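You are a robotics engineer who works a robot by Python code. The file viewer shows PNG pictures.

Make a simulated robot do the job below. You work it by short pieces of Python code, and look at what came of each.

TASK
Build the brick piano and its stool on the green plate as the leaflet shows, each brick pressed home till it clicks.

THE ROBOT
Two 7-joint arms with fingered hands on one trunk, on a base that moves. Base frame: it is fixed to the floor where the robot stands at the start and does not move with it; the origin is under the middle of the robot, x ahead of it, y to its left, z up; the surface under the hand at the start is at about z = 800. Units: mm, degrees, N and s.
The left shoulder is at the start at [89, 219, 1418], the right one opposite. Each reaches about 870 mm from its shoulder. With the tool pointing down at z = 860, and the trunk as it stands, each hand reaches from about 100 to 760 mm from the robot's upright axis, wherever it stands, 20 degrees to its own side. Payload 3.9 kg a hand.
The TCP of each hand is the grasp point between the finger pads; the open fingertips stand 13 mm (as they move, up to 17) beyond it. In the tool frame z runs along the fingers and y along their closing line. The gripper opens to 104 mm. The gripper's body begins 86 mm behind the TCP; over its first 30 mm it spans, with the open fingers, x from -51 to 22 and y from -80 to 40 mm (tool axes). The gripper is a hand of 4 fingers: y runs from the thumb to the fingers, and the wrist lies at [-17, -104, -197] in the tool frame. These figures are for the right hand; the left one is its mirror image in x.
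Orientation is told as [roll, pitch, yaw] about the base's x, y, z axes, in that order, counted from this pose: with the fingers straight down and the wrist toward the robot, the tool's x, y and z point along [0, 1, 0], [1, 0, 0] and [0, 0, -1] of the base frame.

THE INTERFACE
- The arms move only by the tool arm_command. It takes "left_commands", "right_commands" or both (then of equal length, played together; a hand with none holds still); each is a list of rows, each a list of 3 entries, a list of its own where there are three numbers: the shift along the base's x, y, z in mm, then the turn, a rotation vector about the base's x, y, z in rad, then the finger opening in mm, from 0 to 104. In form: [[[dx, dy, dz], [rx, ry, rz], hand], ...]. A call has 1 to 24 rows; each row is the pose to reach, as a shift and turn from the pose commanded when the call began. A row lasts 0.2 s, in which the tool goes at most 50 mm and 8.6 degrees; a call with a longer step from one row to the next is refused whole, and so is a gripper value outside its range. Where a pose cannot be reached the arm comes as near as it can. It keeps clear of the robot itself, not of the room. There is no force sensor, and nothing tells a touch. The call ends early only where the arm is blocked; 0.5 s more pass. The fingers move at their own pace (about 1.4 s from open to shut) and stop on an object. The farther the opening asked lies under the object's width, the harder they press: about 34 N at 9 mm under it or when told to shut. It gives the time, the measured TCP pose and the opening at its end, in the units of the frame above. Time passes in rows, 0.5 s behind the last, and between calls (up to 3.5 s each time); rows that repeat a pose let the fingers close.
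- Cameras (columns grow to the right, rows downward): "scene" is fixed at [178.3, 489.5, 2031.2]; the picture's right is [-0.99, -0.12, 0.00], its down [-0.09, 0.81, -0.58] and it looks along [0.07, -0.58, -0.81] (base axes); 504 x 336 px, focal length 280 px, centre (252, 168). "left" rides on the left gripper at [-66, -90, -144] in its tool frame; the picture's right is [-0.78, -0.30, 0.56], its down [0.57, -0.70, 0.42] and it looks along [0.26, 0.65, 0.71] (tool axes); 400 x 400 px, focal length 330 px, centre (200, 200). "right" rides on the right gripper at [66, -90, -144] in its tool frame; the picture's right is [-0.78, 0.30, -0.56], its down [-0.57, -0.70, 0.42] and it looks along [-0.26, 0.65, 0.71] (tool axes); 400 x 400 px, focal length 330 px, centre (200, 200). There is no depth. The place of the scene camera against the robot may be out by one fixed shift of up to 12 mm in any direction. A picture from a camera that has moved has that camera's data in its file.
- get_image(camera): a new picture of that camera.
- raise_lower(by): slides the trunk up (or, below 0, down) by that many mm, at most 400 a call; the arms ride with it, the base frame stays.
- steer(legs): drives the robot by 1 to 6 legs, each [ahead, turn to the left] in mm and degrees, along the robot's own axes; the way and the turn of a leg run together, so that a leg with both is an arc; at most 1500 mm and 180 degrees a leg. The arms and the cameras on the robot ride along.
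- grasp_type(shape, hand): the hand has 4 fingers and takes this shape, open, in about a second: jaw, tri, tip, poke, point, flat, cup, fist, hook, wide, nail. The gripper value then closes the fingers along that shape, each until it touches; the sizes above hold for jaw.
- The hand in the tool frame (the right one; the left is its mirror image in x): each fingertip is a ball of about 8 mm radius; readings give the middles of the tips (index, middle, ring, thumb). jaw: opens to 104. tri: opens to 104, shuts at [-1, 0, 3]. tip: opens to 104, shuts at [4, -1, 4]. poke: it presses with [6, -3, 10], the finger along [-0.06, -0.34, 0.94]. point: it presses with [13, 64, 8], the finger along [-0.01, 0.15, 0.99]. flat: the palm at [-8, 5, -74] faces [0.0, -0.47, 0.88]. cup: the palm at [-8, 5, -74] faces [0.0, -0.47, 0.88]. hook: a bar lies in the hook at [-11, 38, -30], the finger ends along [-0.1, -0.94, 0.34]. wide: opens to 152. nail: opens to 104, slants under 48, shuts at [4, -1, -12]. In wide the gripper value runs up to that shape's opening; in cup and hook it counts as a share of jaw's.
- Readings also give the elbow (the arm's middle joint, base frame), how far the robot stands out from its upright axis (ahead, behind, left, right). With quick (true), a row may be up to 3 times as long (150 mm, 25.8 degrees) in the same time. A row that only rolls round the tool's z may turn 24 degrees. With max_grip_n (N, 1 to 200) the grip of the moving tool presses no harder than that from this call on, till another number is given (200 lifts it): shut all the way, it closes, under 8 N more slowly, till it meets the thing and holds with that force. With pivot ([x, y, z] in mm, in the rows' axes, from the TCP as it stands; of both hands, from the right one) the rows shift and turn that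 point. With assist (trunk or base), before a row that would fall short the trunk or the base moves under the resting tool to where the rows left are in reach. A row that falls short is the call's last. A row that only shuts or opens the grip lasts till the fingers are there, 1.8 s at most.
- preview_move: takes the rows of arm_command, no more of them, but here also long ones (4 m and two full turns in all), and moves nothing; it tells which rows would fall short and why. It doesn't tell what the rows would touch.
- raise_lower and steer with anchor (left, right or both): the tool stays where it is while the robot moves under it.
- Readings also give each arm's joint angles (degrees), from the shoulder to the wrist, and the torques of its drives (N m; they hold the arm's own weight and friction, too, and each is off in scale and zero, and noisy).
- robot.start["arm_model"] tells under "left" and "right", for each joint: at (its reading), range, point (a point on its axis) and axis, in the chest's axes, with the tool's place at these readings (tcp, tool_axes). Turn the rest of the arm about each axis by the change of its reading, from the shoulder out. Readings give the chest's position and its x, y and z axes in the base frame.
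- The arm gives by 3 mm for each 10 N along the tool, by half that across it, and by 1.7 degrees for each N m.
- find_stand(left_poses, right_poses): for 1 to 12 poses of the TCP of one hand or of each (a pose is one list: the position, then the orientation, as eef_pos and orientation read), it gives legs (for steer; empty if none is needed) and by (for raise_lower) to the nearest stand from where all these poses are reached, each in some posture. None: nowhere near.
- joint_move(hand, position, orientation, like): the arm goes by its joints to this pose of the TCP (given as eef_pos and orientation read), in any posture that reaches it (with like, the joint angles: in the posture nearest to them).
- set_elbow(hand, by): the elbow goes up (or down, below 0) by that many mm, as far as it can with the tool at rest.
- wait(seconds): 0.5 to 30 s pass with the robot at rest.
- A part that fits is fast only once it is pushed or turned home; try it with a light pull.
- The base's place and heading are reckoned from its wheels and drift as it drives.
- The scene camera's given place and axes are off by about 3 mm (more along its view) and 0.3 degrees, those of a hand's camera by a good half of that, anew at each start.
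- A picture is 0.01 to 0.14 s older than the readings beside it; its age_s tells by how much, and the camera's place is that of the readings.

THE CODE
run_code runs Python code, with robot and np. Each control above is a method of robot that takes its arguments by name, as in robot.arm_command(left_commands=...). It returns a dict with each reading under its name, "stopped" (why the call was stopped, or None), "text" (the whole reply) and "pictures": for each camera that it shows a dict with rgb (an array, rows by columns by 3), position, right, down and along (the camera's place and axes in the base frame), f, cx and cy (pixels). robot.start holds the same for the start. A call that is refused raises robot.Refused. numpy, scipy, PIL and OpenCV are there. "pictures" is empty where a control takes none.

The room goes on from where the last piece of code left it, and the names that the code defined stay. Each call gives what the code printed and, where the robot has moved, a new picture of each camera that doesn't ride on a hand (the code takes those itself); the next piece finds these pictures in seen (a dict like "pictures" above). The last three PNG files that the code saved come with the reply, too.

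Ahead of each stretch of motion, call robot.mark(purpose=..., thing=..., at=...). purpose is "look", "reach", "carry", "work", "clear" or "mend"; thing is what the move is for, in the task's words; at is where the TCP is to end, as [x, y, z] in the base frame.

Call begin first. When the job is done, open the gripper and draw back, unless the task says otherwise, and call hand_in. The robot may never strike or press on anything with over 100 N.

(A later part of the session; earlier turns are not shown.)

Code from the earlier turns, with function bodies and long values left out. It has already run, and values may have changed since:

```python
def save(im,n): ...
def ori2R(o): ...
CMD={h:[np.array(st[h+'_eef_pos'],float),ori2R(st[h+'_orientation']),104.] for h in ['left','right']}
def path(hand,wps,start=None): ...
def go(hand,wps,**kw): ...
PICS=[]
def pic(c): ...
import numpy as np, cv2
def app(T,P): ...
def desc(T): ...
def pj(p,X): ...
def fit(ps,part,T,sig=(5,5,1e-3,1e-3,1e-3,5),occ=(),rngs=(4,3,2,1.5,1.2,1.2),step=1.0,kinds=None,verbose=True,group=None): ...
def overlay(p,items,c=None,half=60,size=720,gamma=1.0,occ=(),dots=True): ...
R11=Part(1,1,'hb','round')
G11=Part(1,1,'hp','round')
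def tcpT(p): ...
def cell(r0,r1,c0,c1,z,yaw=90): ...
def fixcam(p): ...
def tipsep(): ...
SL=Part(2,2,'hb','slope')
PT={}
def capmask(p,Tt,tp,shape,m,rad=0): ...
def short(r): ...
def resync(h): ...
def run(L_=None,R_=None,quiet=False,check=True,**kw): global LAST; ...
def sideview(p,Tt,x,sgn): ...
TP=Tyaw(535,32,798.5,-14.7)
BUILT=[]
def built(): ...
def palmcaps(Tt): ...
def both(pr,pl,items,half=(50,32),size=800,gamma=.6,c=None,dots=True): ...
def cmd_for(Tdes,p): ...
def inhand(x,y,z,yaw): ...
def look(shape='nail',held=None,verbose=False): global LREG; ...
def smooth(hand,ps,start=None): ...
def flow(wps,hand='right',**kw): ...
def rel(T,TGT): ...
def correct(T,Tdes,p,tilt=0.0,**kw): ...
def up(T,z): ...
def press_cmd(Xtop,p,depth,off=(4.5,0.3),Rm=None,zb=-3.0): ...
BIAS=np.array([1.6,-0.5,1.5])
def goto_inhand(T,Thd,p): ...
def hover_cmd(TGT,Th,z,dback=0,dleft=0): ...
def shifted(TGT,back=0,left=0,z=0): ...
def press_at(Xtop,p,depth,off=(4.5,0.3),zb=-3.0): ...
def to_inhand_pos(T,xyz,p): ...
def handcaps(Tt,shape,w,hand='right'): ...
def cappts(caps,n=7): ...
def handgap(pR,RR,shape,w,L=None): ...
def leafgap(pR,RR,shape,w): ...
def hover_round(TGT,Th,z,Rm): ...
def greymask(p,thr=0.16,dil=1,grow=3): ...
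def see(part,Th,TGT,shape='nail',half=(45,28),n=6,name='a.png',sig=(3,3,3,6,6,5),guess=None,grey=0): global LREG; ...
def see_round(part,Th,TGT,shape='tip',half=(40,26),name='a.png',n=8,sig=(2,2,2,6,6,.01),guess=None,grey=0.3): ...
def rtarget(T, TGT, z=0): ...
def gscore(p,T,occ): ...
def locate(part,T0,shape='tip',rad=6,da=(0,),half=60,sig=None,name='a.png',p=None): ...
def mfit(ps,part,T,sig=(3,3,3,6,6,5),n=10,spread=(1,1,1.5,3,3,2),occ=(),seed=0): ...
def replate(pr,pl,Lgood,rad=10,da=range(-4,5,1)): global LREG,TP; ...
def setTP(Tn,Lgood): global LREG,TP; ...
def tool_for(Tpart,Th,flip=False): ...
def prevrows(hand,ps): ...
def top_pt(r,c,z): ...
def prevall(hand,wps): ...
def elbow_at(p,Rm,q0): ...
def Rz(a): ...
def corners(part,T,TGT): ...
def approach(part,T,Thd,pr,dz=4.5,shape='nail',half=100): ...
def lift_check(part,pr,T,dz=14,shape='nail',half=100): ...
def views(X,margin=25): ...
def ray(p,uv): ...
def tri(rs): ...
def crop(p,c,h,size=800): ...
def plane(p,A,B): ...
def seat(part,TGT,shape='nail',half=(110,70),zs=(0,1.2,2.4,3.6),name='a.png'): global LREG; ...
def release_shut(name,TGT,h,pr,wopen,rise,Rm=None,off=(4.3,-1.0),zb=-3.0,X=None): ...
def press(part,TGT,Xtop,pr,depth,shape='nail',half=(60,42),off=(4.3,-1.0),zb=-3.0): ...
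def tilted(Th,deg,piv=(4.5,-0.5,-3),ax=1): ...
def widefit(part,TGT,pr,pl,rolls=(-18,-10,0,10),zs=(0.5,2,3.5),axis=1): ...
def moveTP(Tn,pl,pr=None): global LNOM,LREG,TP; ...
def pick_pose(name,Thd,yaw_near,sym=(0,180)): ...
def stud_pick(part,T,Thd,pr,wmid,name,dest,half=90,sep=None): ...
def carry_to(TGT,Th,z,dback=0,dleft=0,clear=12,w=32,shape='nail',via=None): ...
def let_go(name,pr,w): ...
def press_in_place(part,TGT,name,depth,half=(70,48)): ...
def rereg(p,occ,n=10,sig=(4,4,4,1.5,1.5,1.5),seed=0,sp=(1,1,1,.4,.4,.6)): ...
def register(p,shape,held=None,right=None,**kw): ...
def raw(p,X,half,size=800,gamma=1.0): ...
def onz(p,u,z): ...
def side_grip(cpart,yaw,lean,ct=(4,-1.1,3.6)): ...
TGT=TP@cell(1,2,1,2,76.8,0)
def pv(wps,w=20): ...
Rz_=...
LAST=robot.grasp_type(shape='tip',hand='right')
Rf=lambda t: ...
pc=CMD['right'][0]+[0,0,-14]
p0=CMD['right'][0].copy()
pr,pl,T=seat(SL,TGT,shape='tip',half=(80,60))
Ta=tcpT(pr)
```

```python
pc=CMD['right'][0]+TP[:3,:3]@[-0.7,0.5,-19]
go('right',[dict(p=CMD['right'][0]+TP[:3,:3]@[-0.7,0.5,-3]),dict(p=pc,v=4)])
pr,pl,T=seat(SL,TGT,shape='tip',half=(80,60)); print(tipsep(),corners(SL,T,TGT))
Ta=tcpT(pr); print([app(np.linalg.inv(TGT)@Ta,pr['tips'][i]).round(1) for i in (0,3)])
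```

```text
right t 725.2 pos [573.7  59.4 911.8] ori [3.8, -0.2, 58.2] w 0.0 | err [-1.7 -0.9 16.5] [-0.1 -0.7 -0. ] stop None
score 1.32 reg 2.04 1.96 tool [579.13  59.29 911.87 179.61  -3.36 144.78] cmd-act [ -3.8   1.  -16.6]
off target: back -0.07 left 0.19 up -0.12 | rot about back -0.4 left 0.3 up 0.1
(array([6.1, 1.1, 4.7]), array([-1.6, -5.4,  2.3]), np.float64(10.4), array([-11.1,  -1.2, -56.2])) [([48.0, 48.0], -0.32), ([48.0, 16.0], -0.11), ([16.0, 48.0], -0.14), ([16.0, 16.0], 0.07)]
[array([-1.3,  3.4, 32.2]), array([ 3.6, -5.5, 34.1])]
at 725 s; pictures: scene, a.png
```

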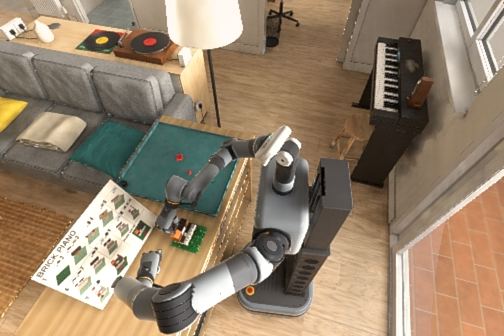

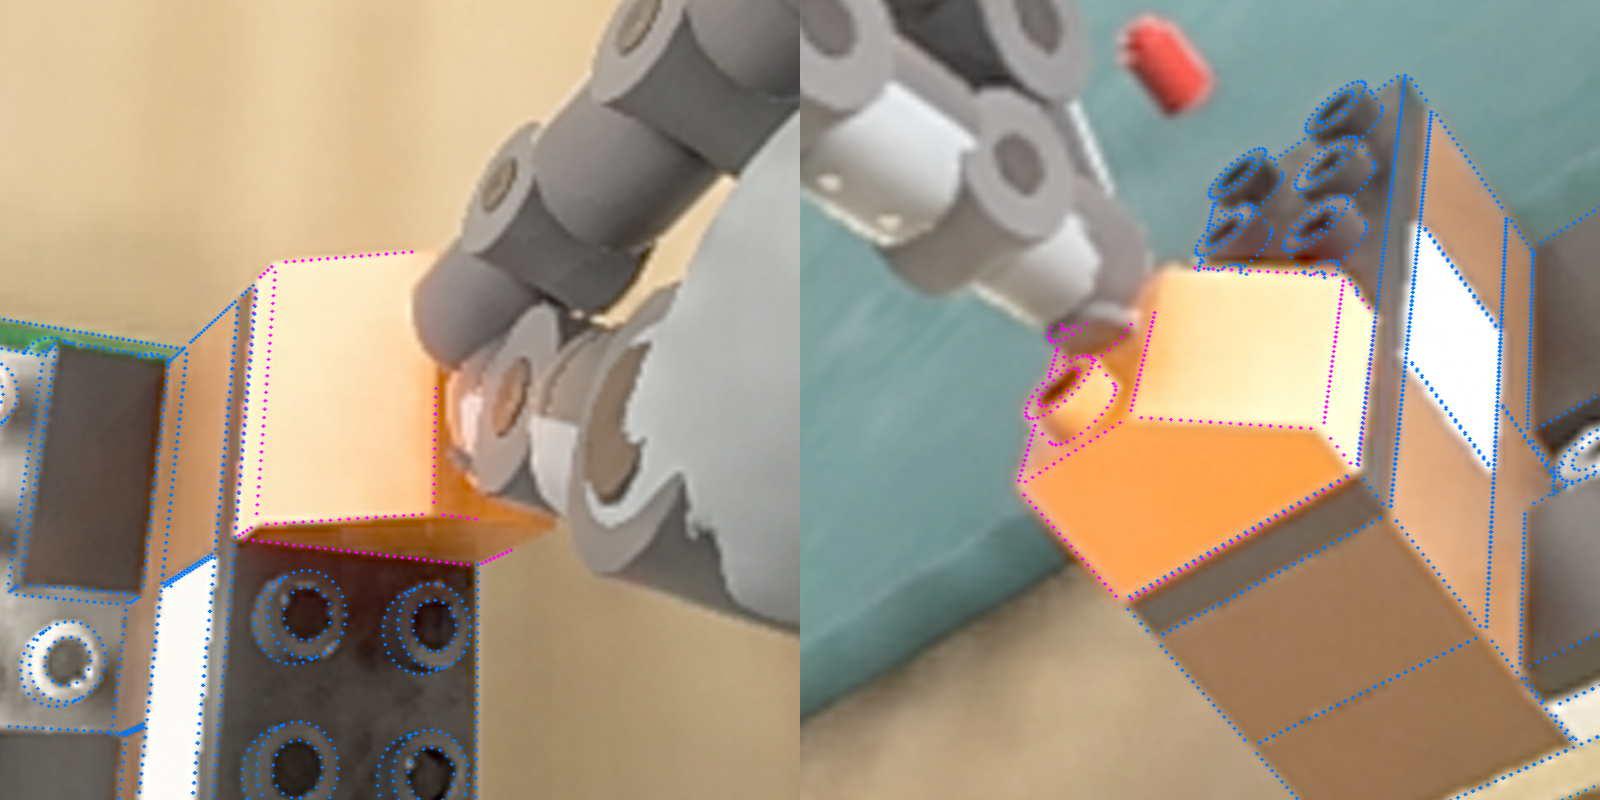

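```python
BUILT.append((SL,cell(1,2,1,2,76.8,0)))
byid={q['id']:q for q in PICS}
ims=[]
for nm in ('red','green','r22','stool'):
    part,T0=PT[nm]; V=views(app(T0,[0,0,5]),20); print(nm,desc(T0),part.nx,part.ny,part.h,part.kind,V[:3])
    for v in V[:2]: ims.append(overlay(byid[v[1]],[(part,T0)],c=pj(byid[v[1]],app(T0,[0,0,part.h/2])),half=(24 if part.nx==1 else 42)*200/v[0],size=400))
save(np.vstack([np.hstack(ims[:4]),np.hstack(ims[4:8])]),'a.png')
```

```text
red [ 612.67 -305.19  806.      0.      0.      0.  ] 1 1 19.2 round [(313, 7, [230.0, 95.0], [416.0, -493.0, 967.0]), (313, 8, [230.0, 95.0], [416.0, -493.0, 967.0]), (313, 10, [230.0, 97.0], [416.0, -492.0, 967.0])]
green [ 478.58 -270.12  806.     -0.     -0.      0.  ] 1 1 6.4 round [(199, 105, [176.0, 345.0], [378.0, -255.0, 982.0]), (215, 102, [151.0, 349.0], [382.0, -257.0, 1003.0]), (262, 302, [165.0, 66.0], [487.0, -488.0, 956.0])]
r22 [ 697.66 -403.27  806.      0.      0.     21.69] 2 2 6.4 box [(282, 16, [73.0, 31.0], [475.0, -359.0, 978.0]), (282, 17, [73.0, 31.0], [475.0, -359.0, 978.0]), (384, 286, [263.0, 76.0], [394.0, -576.0, 969.0])]
stool [ 926.54 -198.82  806.     -0.     -0.     11.54] 2 2 19.2 round [(347, 175, [283.0, 105.0], [642.0, -334.0, 957.0]), (350, 174, [282.0, 109.0], [640.0, -332.0, 960.0]), (352, 176, [274.0, 112.0], [642.0, -334.0, 968.0])]
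at 725 s; pictures: a.png
```

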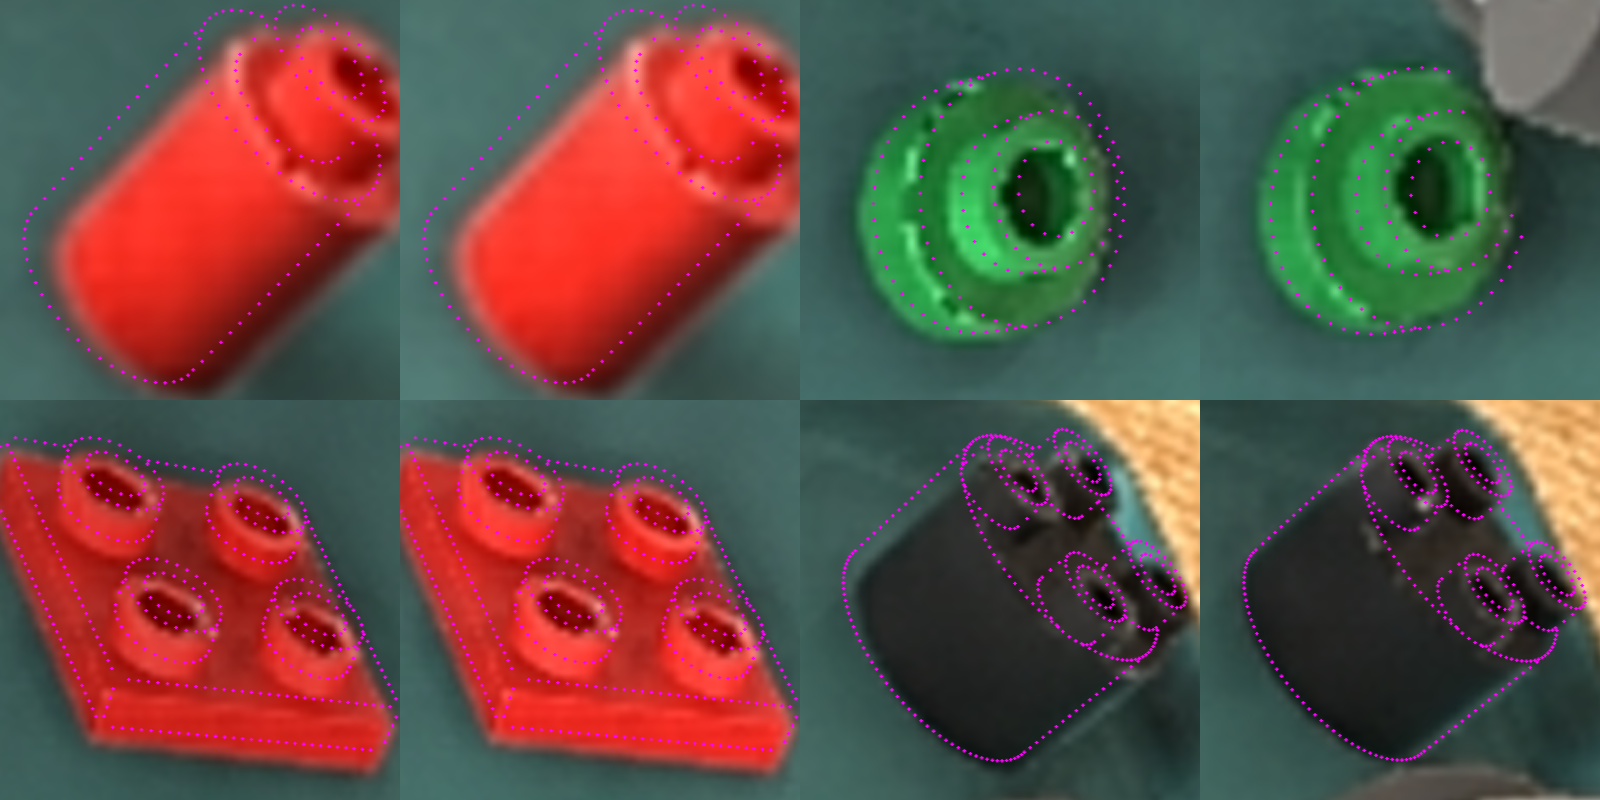

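```python
Rm=ori2R([0,0,58])
Tr=PT['red'][1]
pg=Tr[:3,3]-Rm@np.array([3.3,-1.3,18])
p0=CMD['right'][0].copy()
robot.mark(purpose='clear',thing='orange slope',at=list(p0+[0,0,32]))
go('right',[dict(p=p0+[0,0,16],v=8),dict(p=p0+[0,0,30],v=20)])
robot.mark(purpose='reach',thing='red round brick',at=list(pg))
wps=[dict(p=p0+[2,-50,36],v=35,w=12),dict(p=[598,-160,905],R=Rm,w=30),dict(p=pg+[-3,28,42]),dict(p=pg+[0,0,24],v=26)]
ps=path('right',wps); print(len(ps),min(leafgap(p,R_,'tip',w) for p,R_,w in ps))
flow(wps); print(LAST['right_joint angles'])
pr,T=locate(R11,Tr,shape='tip',rad=7,half=50)
```

```text
right t 726.6 pos [575.6  58.8 925.7] ori [4.4, 0.3, 58.2] w 0.0 | err [ 0.2 -1.5  0.4] [-0.2  0.1 -0. ] stop None
12 113.0
right t 729.7 pos [ 615.3 -305.8  849.5] ori [0.0, -0.1, 58.1] w 28.6 | err [-0.9  0.   1.5] [ 0.1 -0.1  0.1] stop None
[9.3, 66.7, -14.0, 110.3, 87.7, -62.7, -35.6]
fit [ 614.24 -306.39  805.75    0.      0.      0.  ] sd [0.71 0.32 1.19 0.01 0.01 0.01] n 168 inl 0.77
score 0.63 in hand [   1.01    0.03   41.88 -179.99    0.04  148.07] (array([ 8.5, 21.5,  2.9]), array([ -0.3, -24.7,   3.1]), np.float64(47.0), array([-11.8,  -4. , -46.1]))
at 730 s; pictures: scene, a.png
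```

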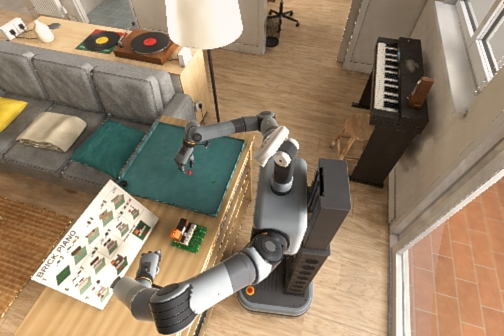

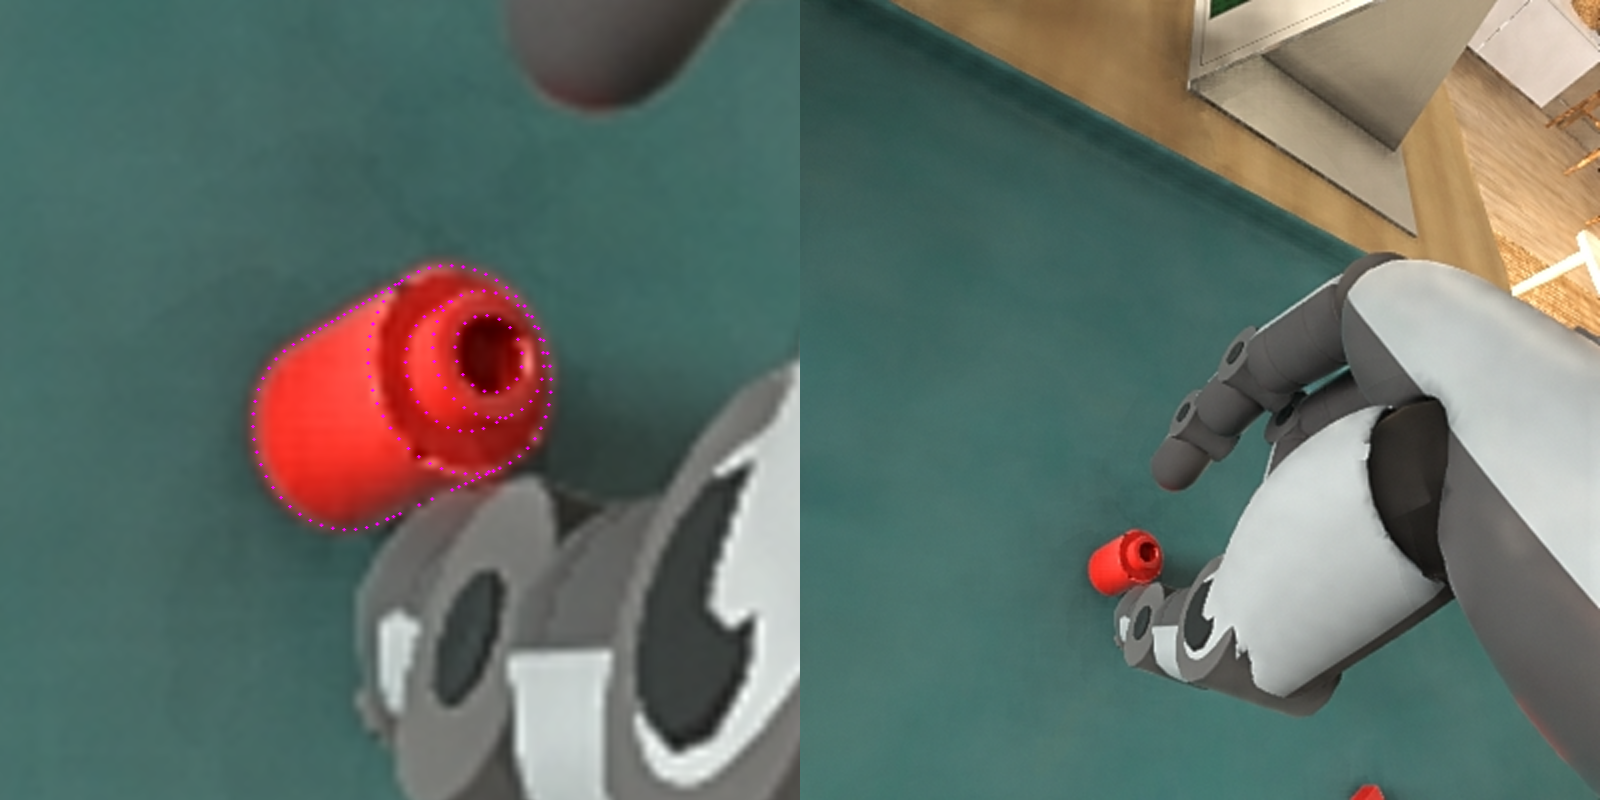

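```python
pc=to_inhand_pos(T,[3.6,-1.3,18],pr)
go('right',[dict(p=pc+[0,0,12],w=28),dict(p=pc,v=7,w=25)])
pr,T=locate(R11,T,shape='tip',rad=3,half=50)
```

```text
right t 732.9 pos [ 620.7 -307.5  824.8] ori [0.0, 0.0, 58.1] w 25.2 | err [ 1.7 -1.4  0.7] [-0.   0.   0.1] stop None
fit [ 614.97 -306.8   805.22    0.      0.      0.  ] sd [0.73 0.35 1.12 0.01 0.01 0.01] n 157 inl 0.77
score 0.59 in hand [   3.99   -1.91   18.63 -179.93    0.11  148.09] (array([ 8.1, 19.2,  4.4]), array([ -0.2, -20.6,   2.6]), np.float64(40.7), array([-10.9,  -2.8, -46.7]))
at 733 s; pictures: scene, a.png
```

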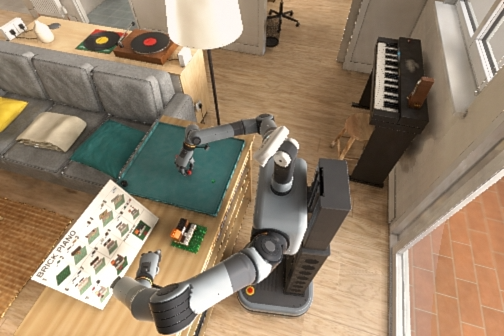

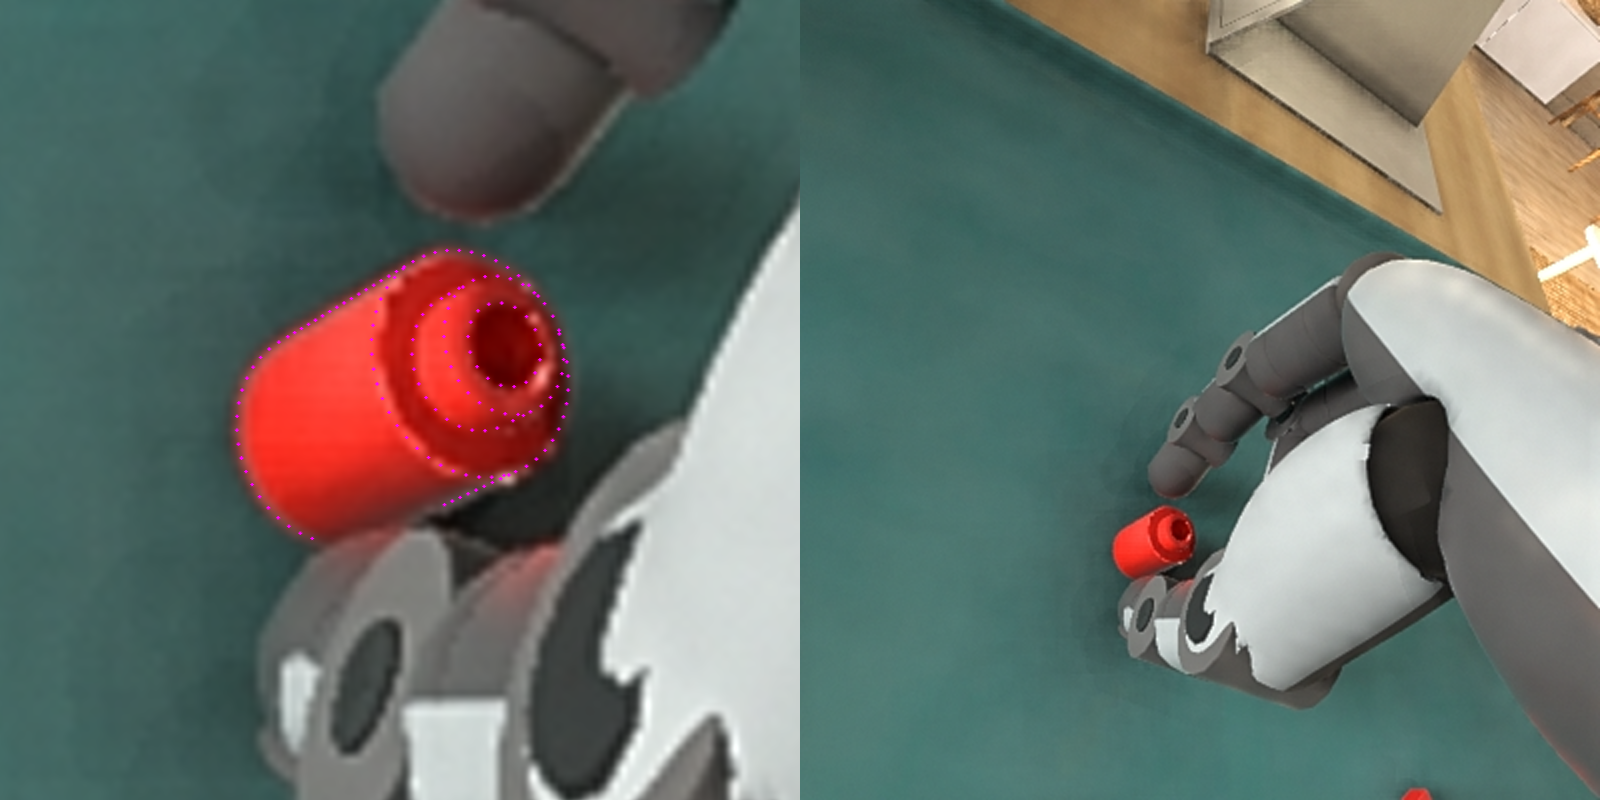

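```python
TGT=TP@cell(1,1,6,6,76.8,0)
go('right',[dict(p=CMD['right'][0]+[-0.3,-0.2,-0.5],w=20),dict(w=0),dict(n=2)],max_grip_n=12)
pr,T=locate(R11,T,shape='tip',rad=3,half=50,sig=(3,3,1.5,5,5,.01))
assert 24<tipsep()[2]<33
robot.mark(purpose='carry',thing='red round brick',at=list(TGT[:3,3]+[0,0,21]))
Th=np.linalg.inv(tcpT(pr))@T
go('right',[dict(p=CMD['right'][0]+[0,0,14],v=7)])
pr=pic('right'); fixcam(pr)
pr,T=locate(R11,tcpT(pr)@Th,shape='tip',rad=3,half=50,sig=(2,2,2,6,6,.01),p=pr); Th=np.linalg.inv(tcpT(pr))@T
```

```text
right t 737.0 pos [ 620.6 -307.2  824.4] ori [0.0, 0.0, 58.1] w 12.7 | err [ 1.9 -0.9  0.8] [-0.   0.   0.1] stop None
fit [ 616.44 -306.02  804.96   -0.65    0.41   -0.  ] sd [0.78 0.48 1.31 1.13 1.38 0.01] n 86 inl 0.82
score 0.61 in hand [  2.9   -0.65  18.52 179.43  -0.33 148.09] (array([ 7.8, 10.4,  4. ]), array([ -1.8, -14.3,   1.9]), np.float64(26.6), array([-11.3,  -3.3, -54.7]))
right t 738.0 pos [ 620.  -308.1  837.3] ori [0.0, 0.0, 58.1] w 12.7 | err [ 1.3 -1.8 -0.3] [-0.   0.   0.1] stop None
fit [ 616.67 -306.92  818.01   -1.37    0.8    -0.08] sd [0.87 0.52 1.52 1.14 1.47 0.01] n 86 inl 0.78
score 0.62 in hand [  2.91  -0.78  18.72 178.7   -0.74 148.1 ] (array([ 7.8, 10.4,  4. ]), array([ -1.8, -14.3,   1.9]), np.float64(26.6), array([-10.6,  -2.4, -57. ]))
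at 738 s; pictures: scene, a.png
```

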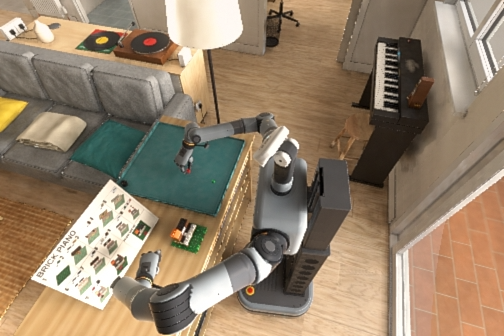

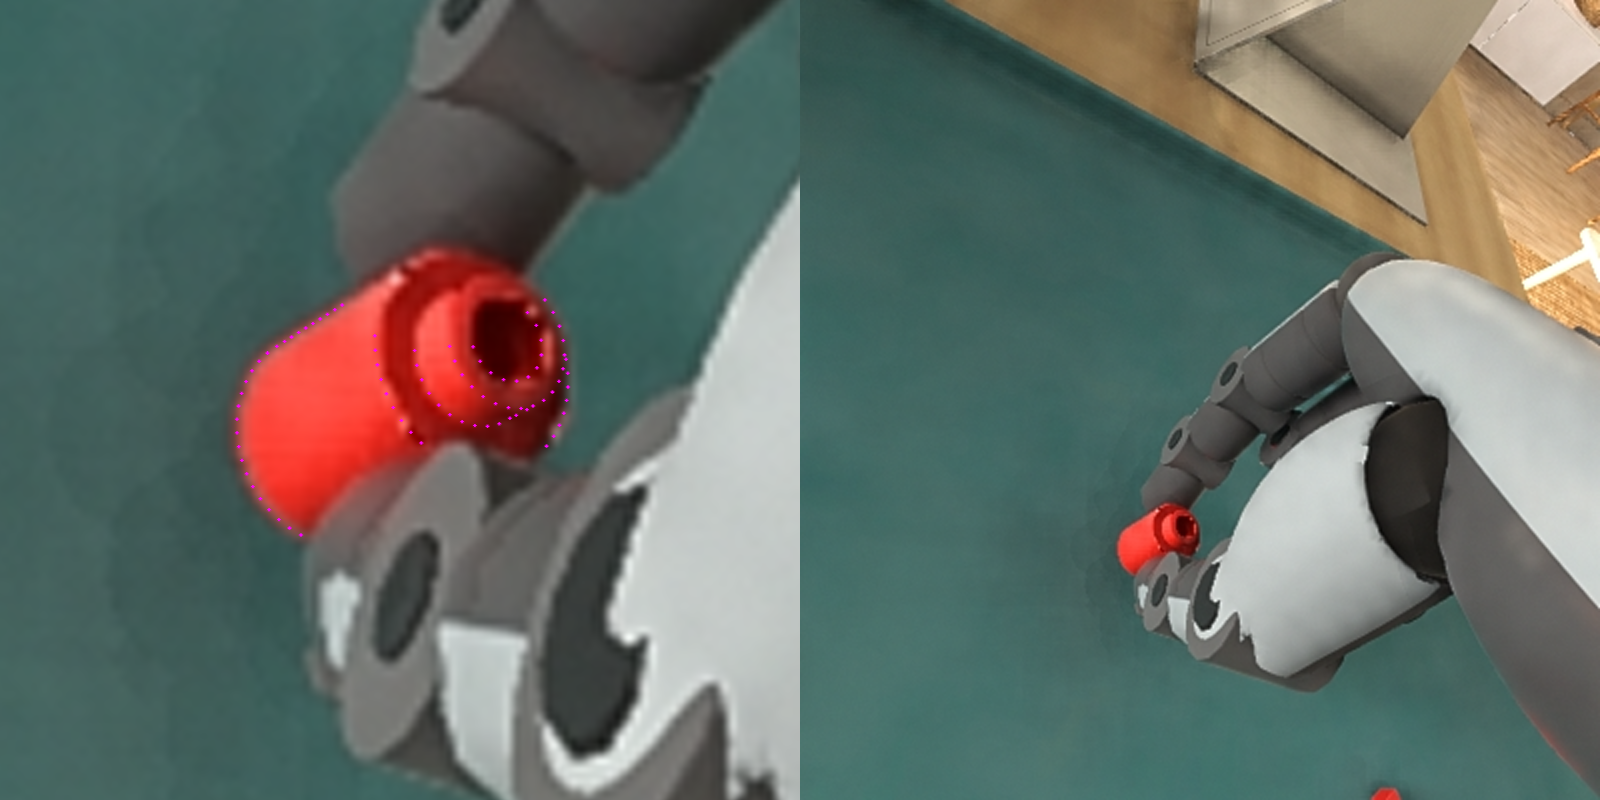

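```python
Rm=ori2R([0,0,32])
B2=np.array([-5.0,0.5,0.3])
ph=hover_round(TGT,Th,12,Rm)-BIAS+B2; p0=CMD['right'][0].copy()
u=ph-p0; u[2]=0; u/=np.linalg.norm(u)
wps=[dict(p=p0+u*16+[0,0,24],v=22),dict(p=[*(ph-u*110)[:2],ph[2]+14],R=Rm,v=38),dict(p=ph+[0,0,8]-u*8,v=30),dict(p=ph)]
ps=path('right',wps)
g=min(handgap(p,R_,'tip',14)[0] for p,R_,_ in ps); lg=min(leafgap(p,R_,'tip',14) for p,R_,_ in ps)
print(g,lg,len(ps),ph); assert g>14 and lg>40
flow(wps); print(tipsep(),LAST['right_joint angles'])
pr,pl,T,Th=see_round(R11,Th,TGT,half=(50,34))
```

```text
114.7 126.7 12 [562.81178858 -13.14441257 906.3198476 ]
right t 743.1 pos [564.1 -13.8 905.3] ori [-0.1, 0.1, 32.1] w 12.7 | err [ 1.3 -0.7 -1. ] [-0.1  0.   0.1] stop None
(array([ 7.8, 10.4,  4. ]), array([  0.6, -13.9,   2.1]), np.float64(25.4), array([-10.6,  -2.4, -57. ])) [30.8, 40.2, -49.9, 132.4, 27.5, -82.2, 42.6]
score 1.09 fit [560.79  -9.76 887.96  -1.1    0.54 -29.26] sd [0.34 0.26 0.27 0.9  1.11 0.01] n 200 inl 0.75
in hand [  4.39  -1.38  17.93 178.75  -0.92 148.1 ] cmd-act [-1.2 -0.2  0.4]
off target: back -5.11 left 0.62 up 12.66 | rot about back -1.0 left 0.7 up -15.5
at 745 s; pictures: scene, a.png
```

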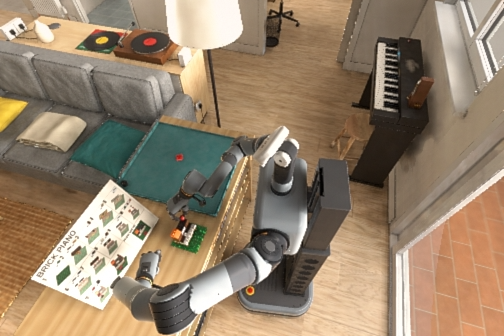

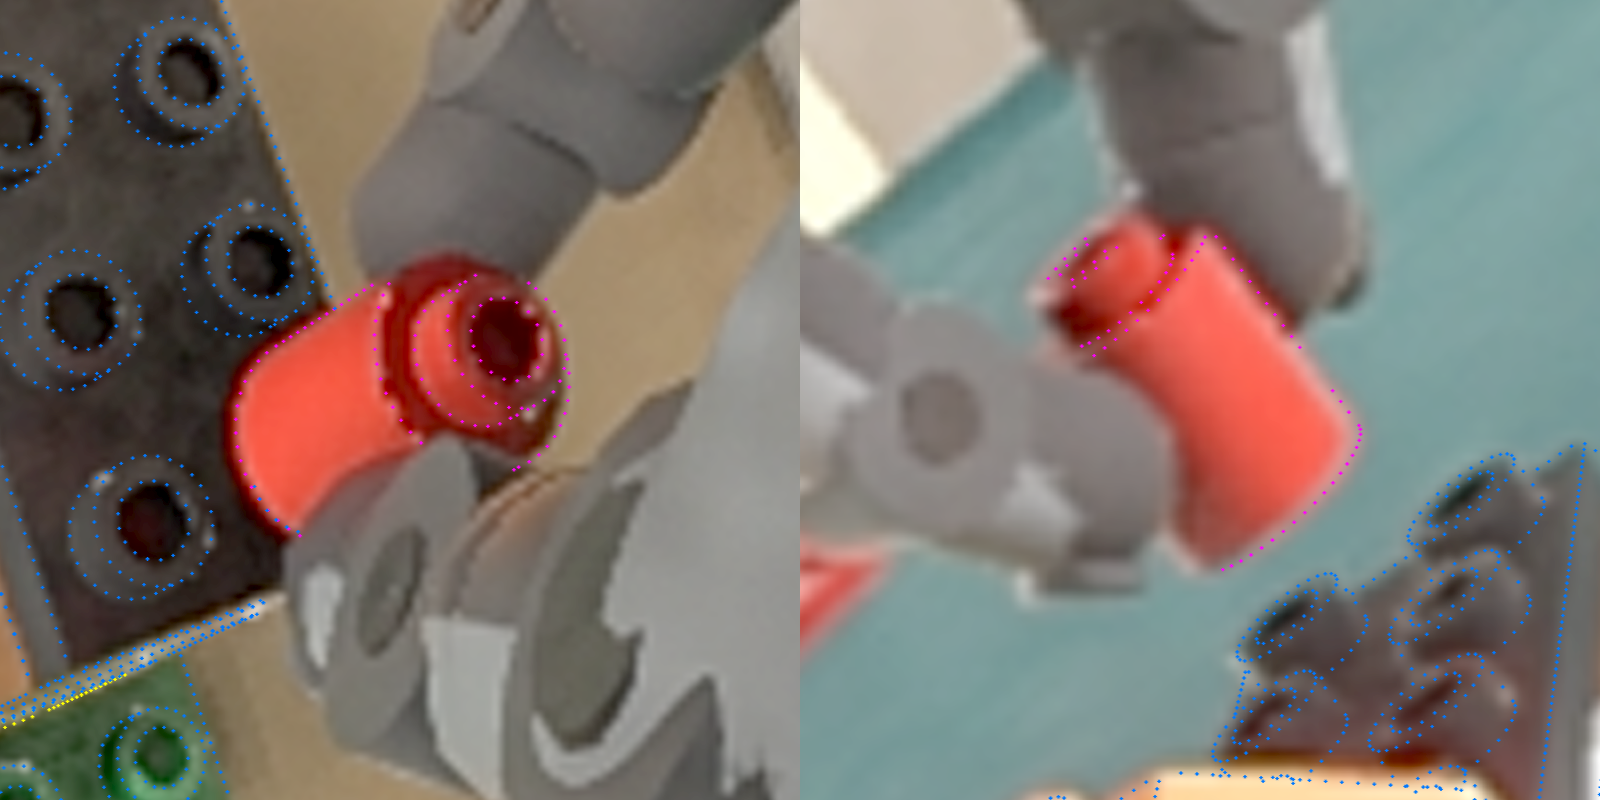

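```python
go('right',[correct(T,rtarget(T,TGT,8),pr,tilt=0.5),correct(T,rtarget(T,TGT,5.6),pr,tilt=0.5)])
pr,pl,T,Th=see_round(R11,Th,TGT,half=(50,34))
```

```text
right t 748.0 pos [568.6 -17.1 898.3] ori [-0.3, -0.4, 32.2] w 12.6 | err [ 1.1 -2.  -1. ] [-0.4  0.   0.2] stop None
score 1.16 fit [566.36 -14.32 880.3   -0.91  -0.29 -29.29] sd [0.32 0.26 0.23 0.9  1.07 0.01] n 212 inl 0.79
in hand [  3.79  -1.57  17.8  178.64  -0.47 148.1 ] cmd-act [-1.8  1.8  1.1]
off target: back 1.39 left -2.47 up 5.00 | rot about back -0.9 left -0.2 up -15.5
at 750 s; pictures: scene, a.png
```

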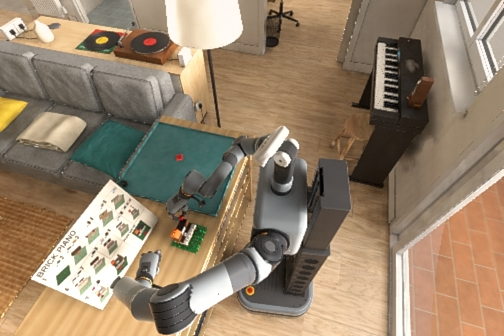

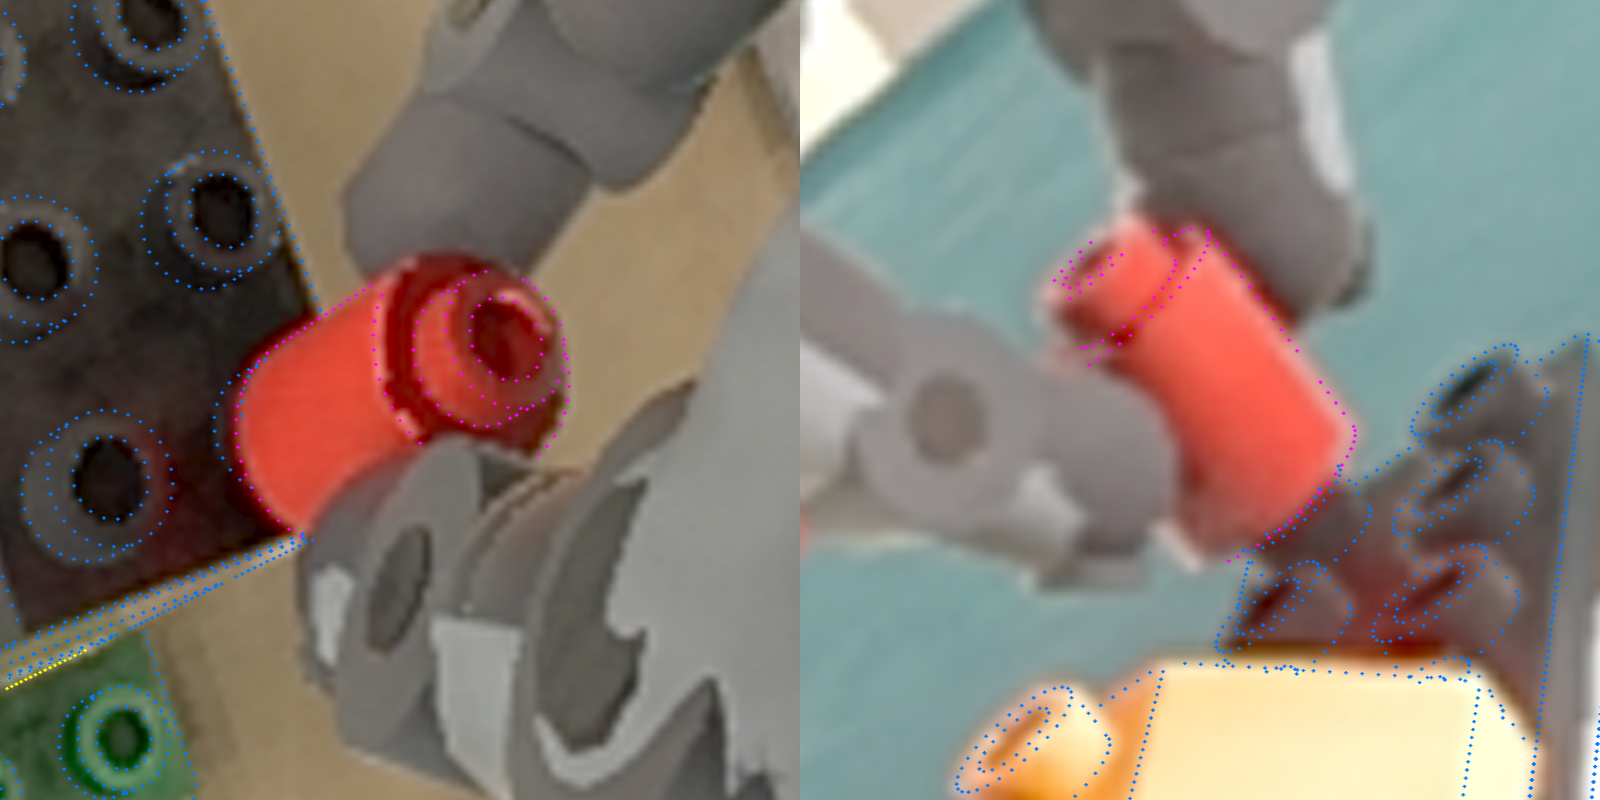

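```python
go('right',[dict(p=CMD['right'][0]+TP[:3,:3]@[-1.2,1.9,0.1])])
pr,pl,T,Th=see_round(R11,Th,TGT,half=(50,34))
```

```text
right t 752.9 pos [566.2 -13.5 898.7] ori [-0.3, -0.4, 32.2] w 12.6 | err [-0.6 -0.6 -0.7] [-0.4  0.   0.2] stop None
score 1.09 fit [565.97 -11.36 879.96  -0.87  -0.35 -29.25] sd [0.32 0.26 0.27 0.94 1.13 0.01] n 206 inl 0.77
in hand [  3.94  -1.47  17.95 178.68  -0.36 148.09] cmd-act [-2.1  1.2  1.4]
off target: back 0.30 left 0.30 up 4.66 | rot about back -0.9 left -0.2 up -15.4
at 755 s; pictures: scene, a.png
```

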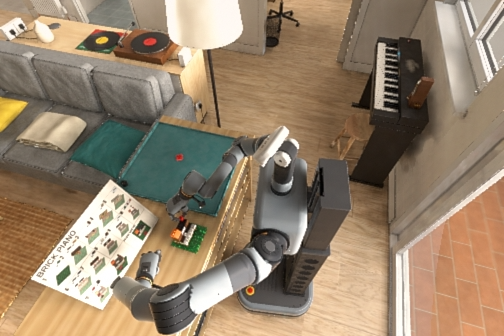

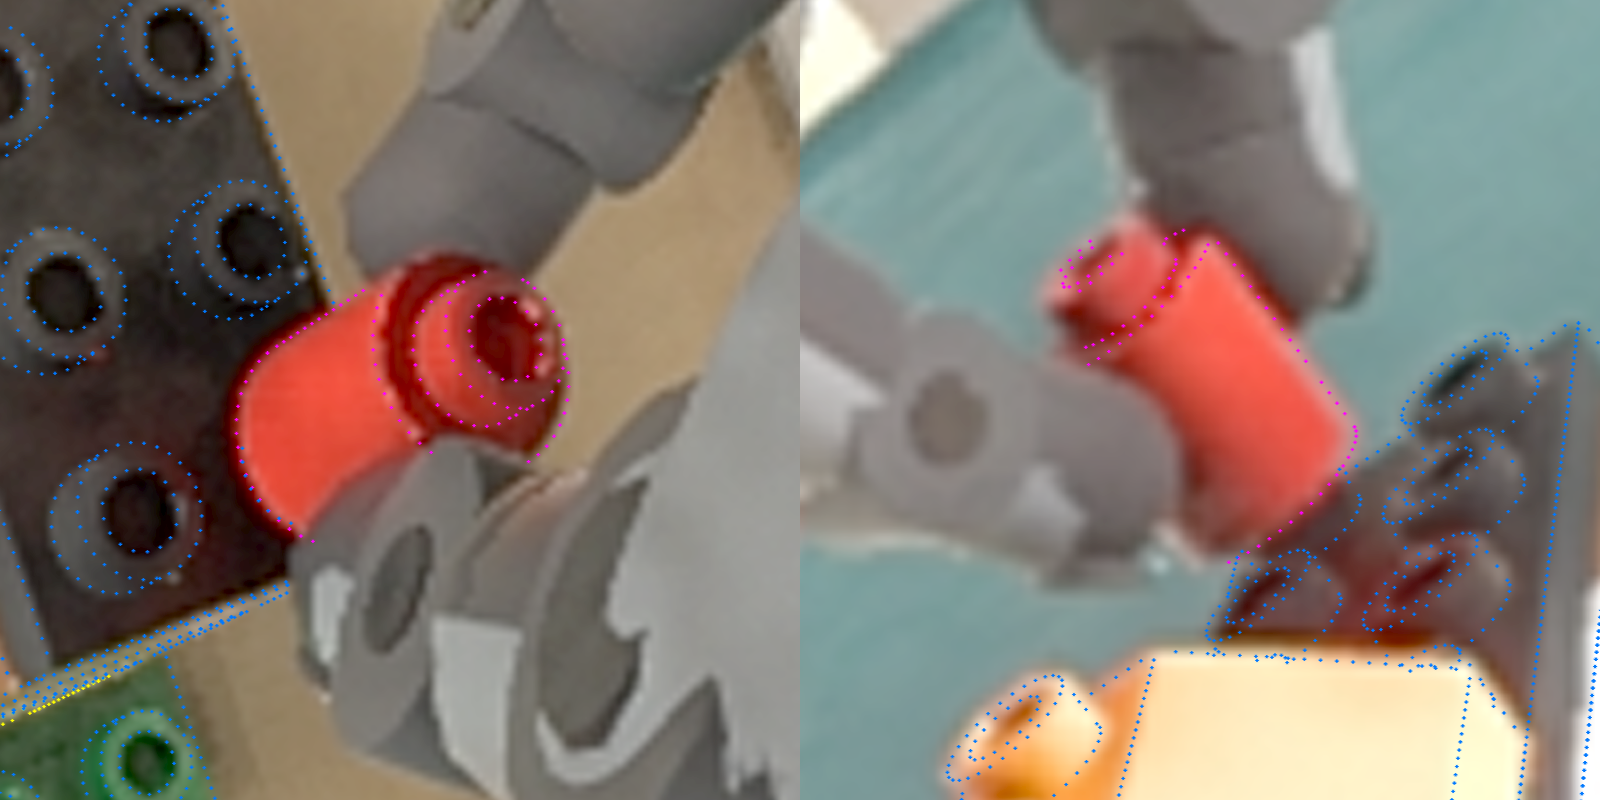

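```python
go('right',[dict(p=CMD['right'][0]+TP[:3,:3]@[-0.2,-0.1,-2.6])])
pr,pl,T,Th=see_round(R11,Th,TGT,half=(50,34))
```

```text
right t 757.5 pos [567.4 -14.3 897.1] ori [-0.3, -0.4, 32.2] w 12.6 | err [ 0.9 -1.3  0.3] [-0.4  0.   0.2] stop None
score 1.17 fit [565.49 -11.71 878.56  -1.43   0.08 -29.46] sd [0.31 0.25 0.27 0.94 1.1  0.01] n 200 inl 0.82
in hand [  3.88  -1.56  17.85 178.    -0.89 148.09] cmd-act [-1.9  1.4  0.3]
off target: back -0.09 left -0.14 up 3.26 | rot about back -1.4 left 0.3 up -15.7
at 760 s; pictures: scene, a.png
```

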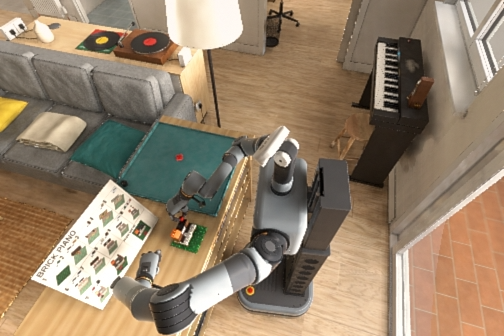

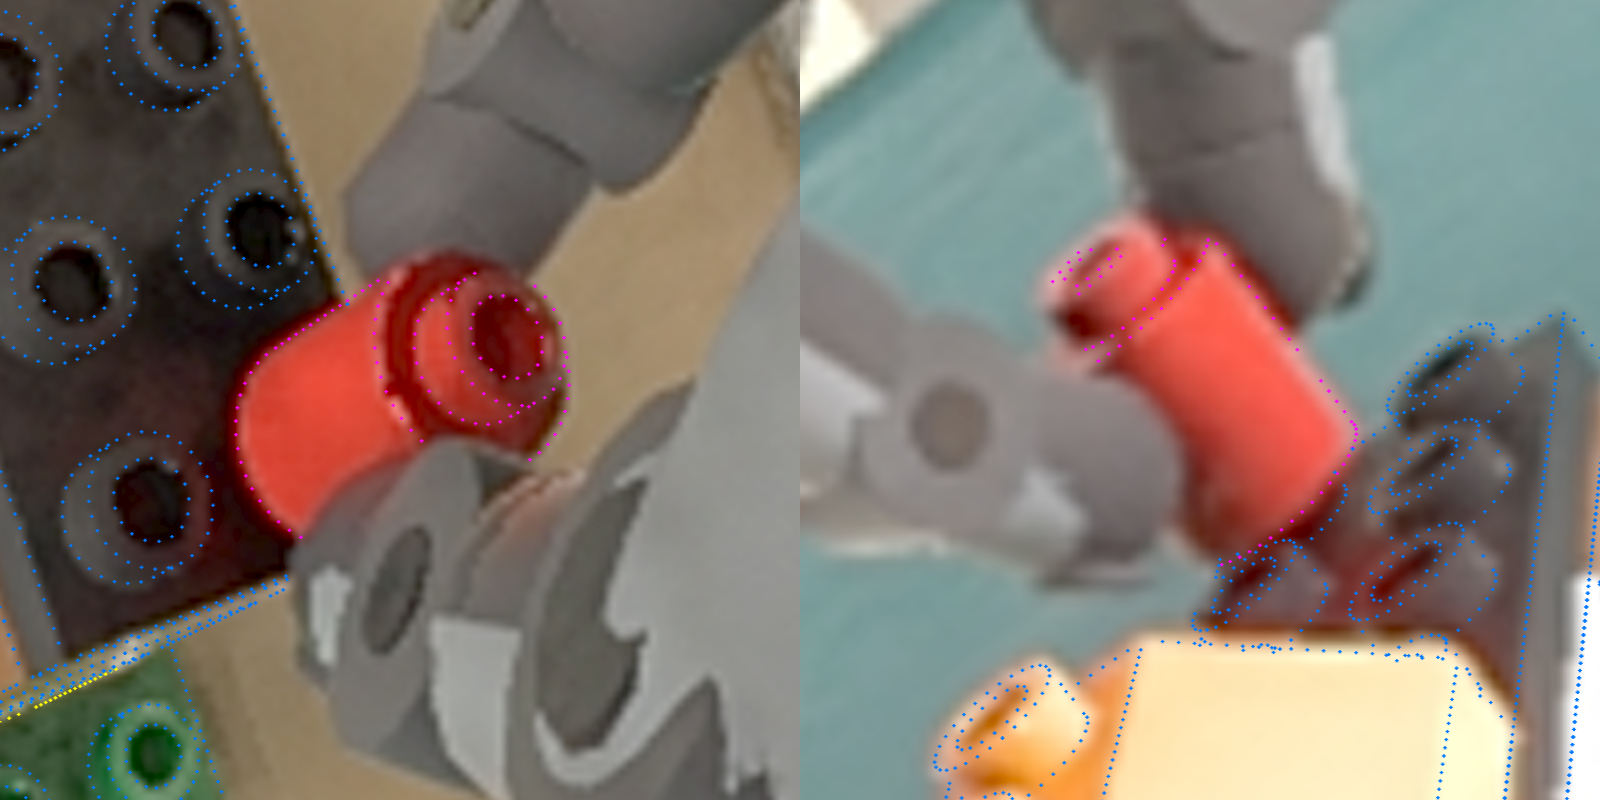

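```python
pc=CMD['right'][0]+[0,0,-9]
robot.mark(purpose='work',thing='red round brick',at=list(pc))
go('right',[dict(p=pc,v=3)],max_grip_n=16)
pr,pl,T,Th=see_round(R11,Th,TGT,half=(50,34),guess=rtarget(T,TGT,1.0)); print(tipsep())
```

```text
right t 760.5 pos [566.5 -14.2 893.3] ori [-0.3, -1.0, 31.9] w 11.1 | err [-0.  -1.2  5.5] [-0.1 -0.5 -0.1] stop None
score 1.10 fit [565.45 -11.52 874.73   0.54   1.29 -29.46] sd [0.5  0.33 0.32 1.06 1.62 0.01] n 167 inl 0.74
in hand [  3.95  -2.25  17.54 179.76  -2.31 148.01] cmd-act [-2.4  1.  -4.6]
off target: back -0.16 left 0.03 up -0.57 | rot about back 0.7 left 1.2 up -15.7
(array([ 7.8, 10. ,  3.6]), array([ -1.2, -13.6,   2.4]), np.float64(25.3), array([-10.6,  -2.4, -57. ]))
at 763 s; pictures: scene, a.png
```

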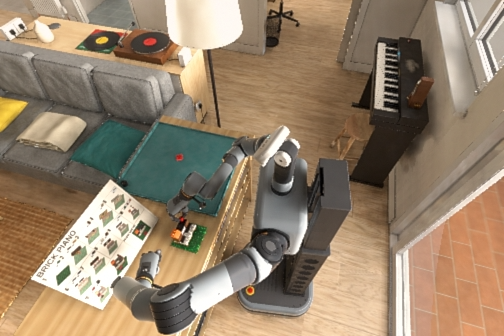

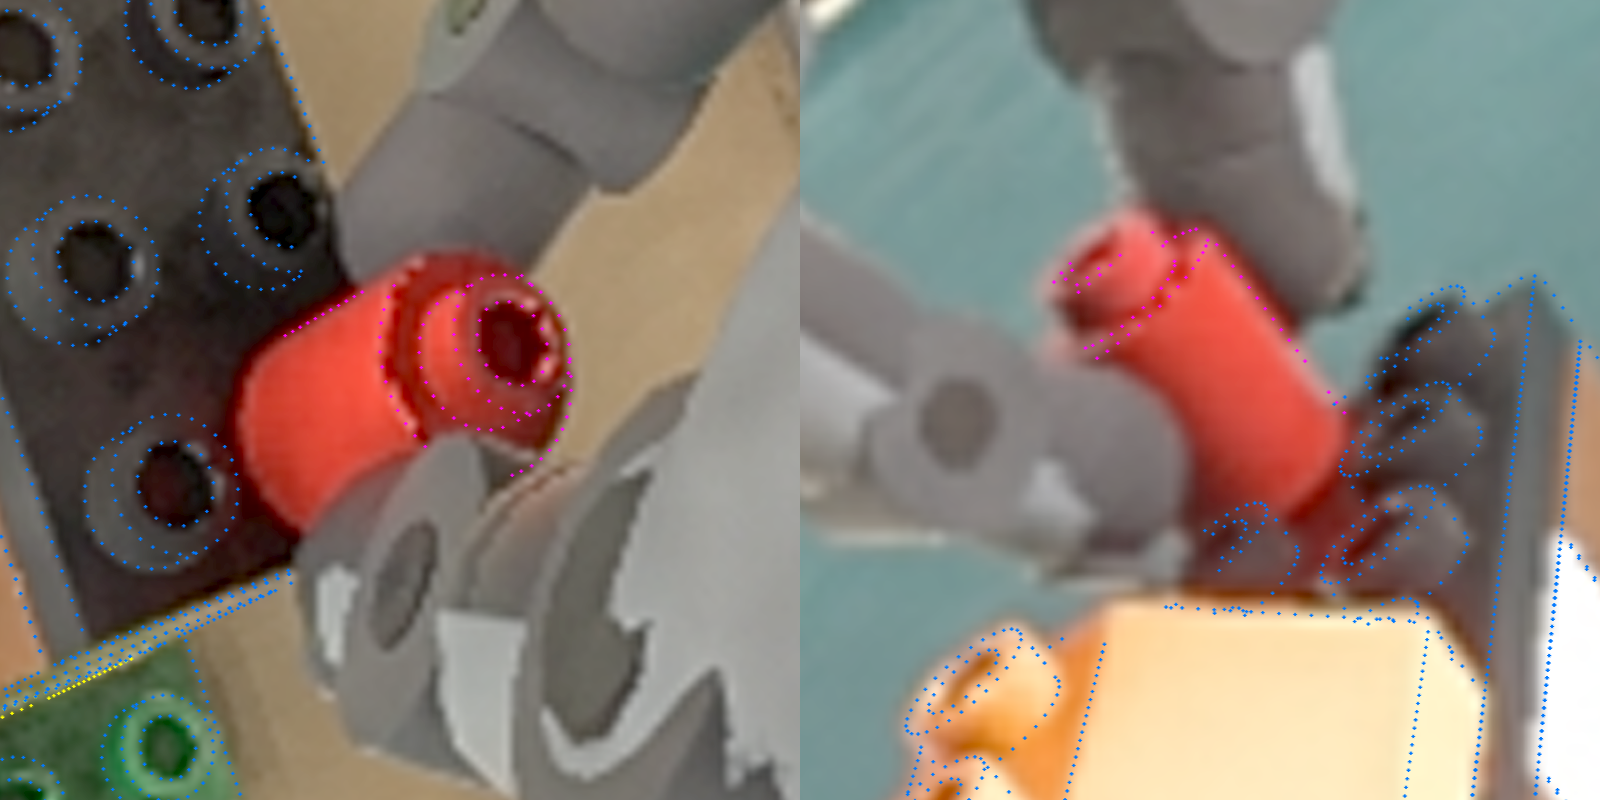

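```python
BUILT.append((R11,cell(1,1,6,6,76.8,0)))
p0=CMD['right'][0].copy(); load=tcpT(pr)[2,3]-p0[2]+0.6
robot.mark(purpose='clear',thing='red round brick',at=list(p0+[0,0,load+35]))
go('right',[dict(p=p0+[0,0,load]),dict(w=21)])
p1=CMD['right'][0].copy()
flow([dict(p=p1+[0,0,12],v=6),dict(p=p1+[0,-4,28],v=18),dict(p=p1+[-14,-70,36],R=ori2R([0,0,44]))])
pr=pic('right'); pl=pic('left'); B_=BUILT.pop(); T9=TP@B_[1]
register(pr,'tip',held=(R11,T9)); register(pl,'tip',held=(R11,T9),right=pr)
T=fit([pr,pl],R11,T9,sig=(.5,.5,3,3,3,.01),rngs=(2,1.5,1.2),occ=built()); rel(T,T9); BUILT.append(B_)
X=top_pt(1,5.5,85)
save(np.hstack([raw(pr,X,60,gamma=.7),raw(pl,X,40,gamma=.7)]),'a.png')
Rm=ori2R([0,0,62]); Tg=PT['green'][1]
pg=Tg[:3,3]-Rm@np.array([3.7,-1.5,-1.2])
robot.mark(purpose='reach',thing='green round plate',at=list(pg))
LAST=robot.grasp_type(shape='nail',hand='right'); CMD['right'][2]=98
wps=[dict(p=[515,-200,880],R=Rm,w=30),dict(p=pg+[5,12,40],w=22,v=32),dict(p=pg+[0,0,18],v=22)]
flow(wps); print(LAST['right_joint angles'])
pr,T=locate(G11,Tg,shape='nail',rad=7,half=45,name='b.png')
```

```text
right t 764.4 pos [567.3 -12.4 891.6] ori [-0.2, -0.5, 32.1] w 22.8 | err [ 0.8  0.6 -1.3] [-0.3 -0.   0.1] stop None
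right t 766.1 pos [552.7 -84.1 929.7] ori [-0.3, 0.2, 43.8] w 23.4 | err [ 0.2 -1.1  0.8] [-0.4 -0.1 -0.2] stop None
reg right [1.18, 2.08, 0.78] [529.37  35.71 798.19  -0.12   0.46 -10.32]
reg left [1.97] [535.16  36.87 798.97   0.    -0.11 -13.8 ]
fit [565.51 -11.59 875.56   0.1   -0.88 -13.8 ] sd [0.25 0.27 0.21 0.91 0.91 0.01] n 320 inl 0.68
off target: back -0.09 left -0.02 up 0.26 | rot about back 0.1 left -0.9 up 0.0
right t 769.8 pos [ 483.1 -271.1  820.9] ori [0.1, 0.1, 61.9] w 21.0 | err [ 0.6 -0.6 -1.9] [-0.   0.1 -0.1] stop None
[-21.9, 74.2, -1.6, 133.9, 83.8, -51.2, -33.9]
fit [ 479.59 -268.26  805.67   -0.     -0.      0.  ] sd [0.76 0.44 1.28 0.01 0.01 0.01] n 144 inl 0.65
score 0.52 in hand [   4.41    1.1    16.29 -179.96    0.36  151.84] (array([  8. ,  14.4, -12.3]), array([  0.1, -19.4, -14.2]), np.float64(34.8), array([-10.9,  -4.4, -45.6]))
at 770 s; pictures: scene, a.png, b.png
```

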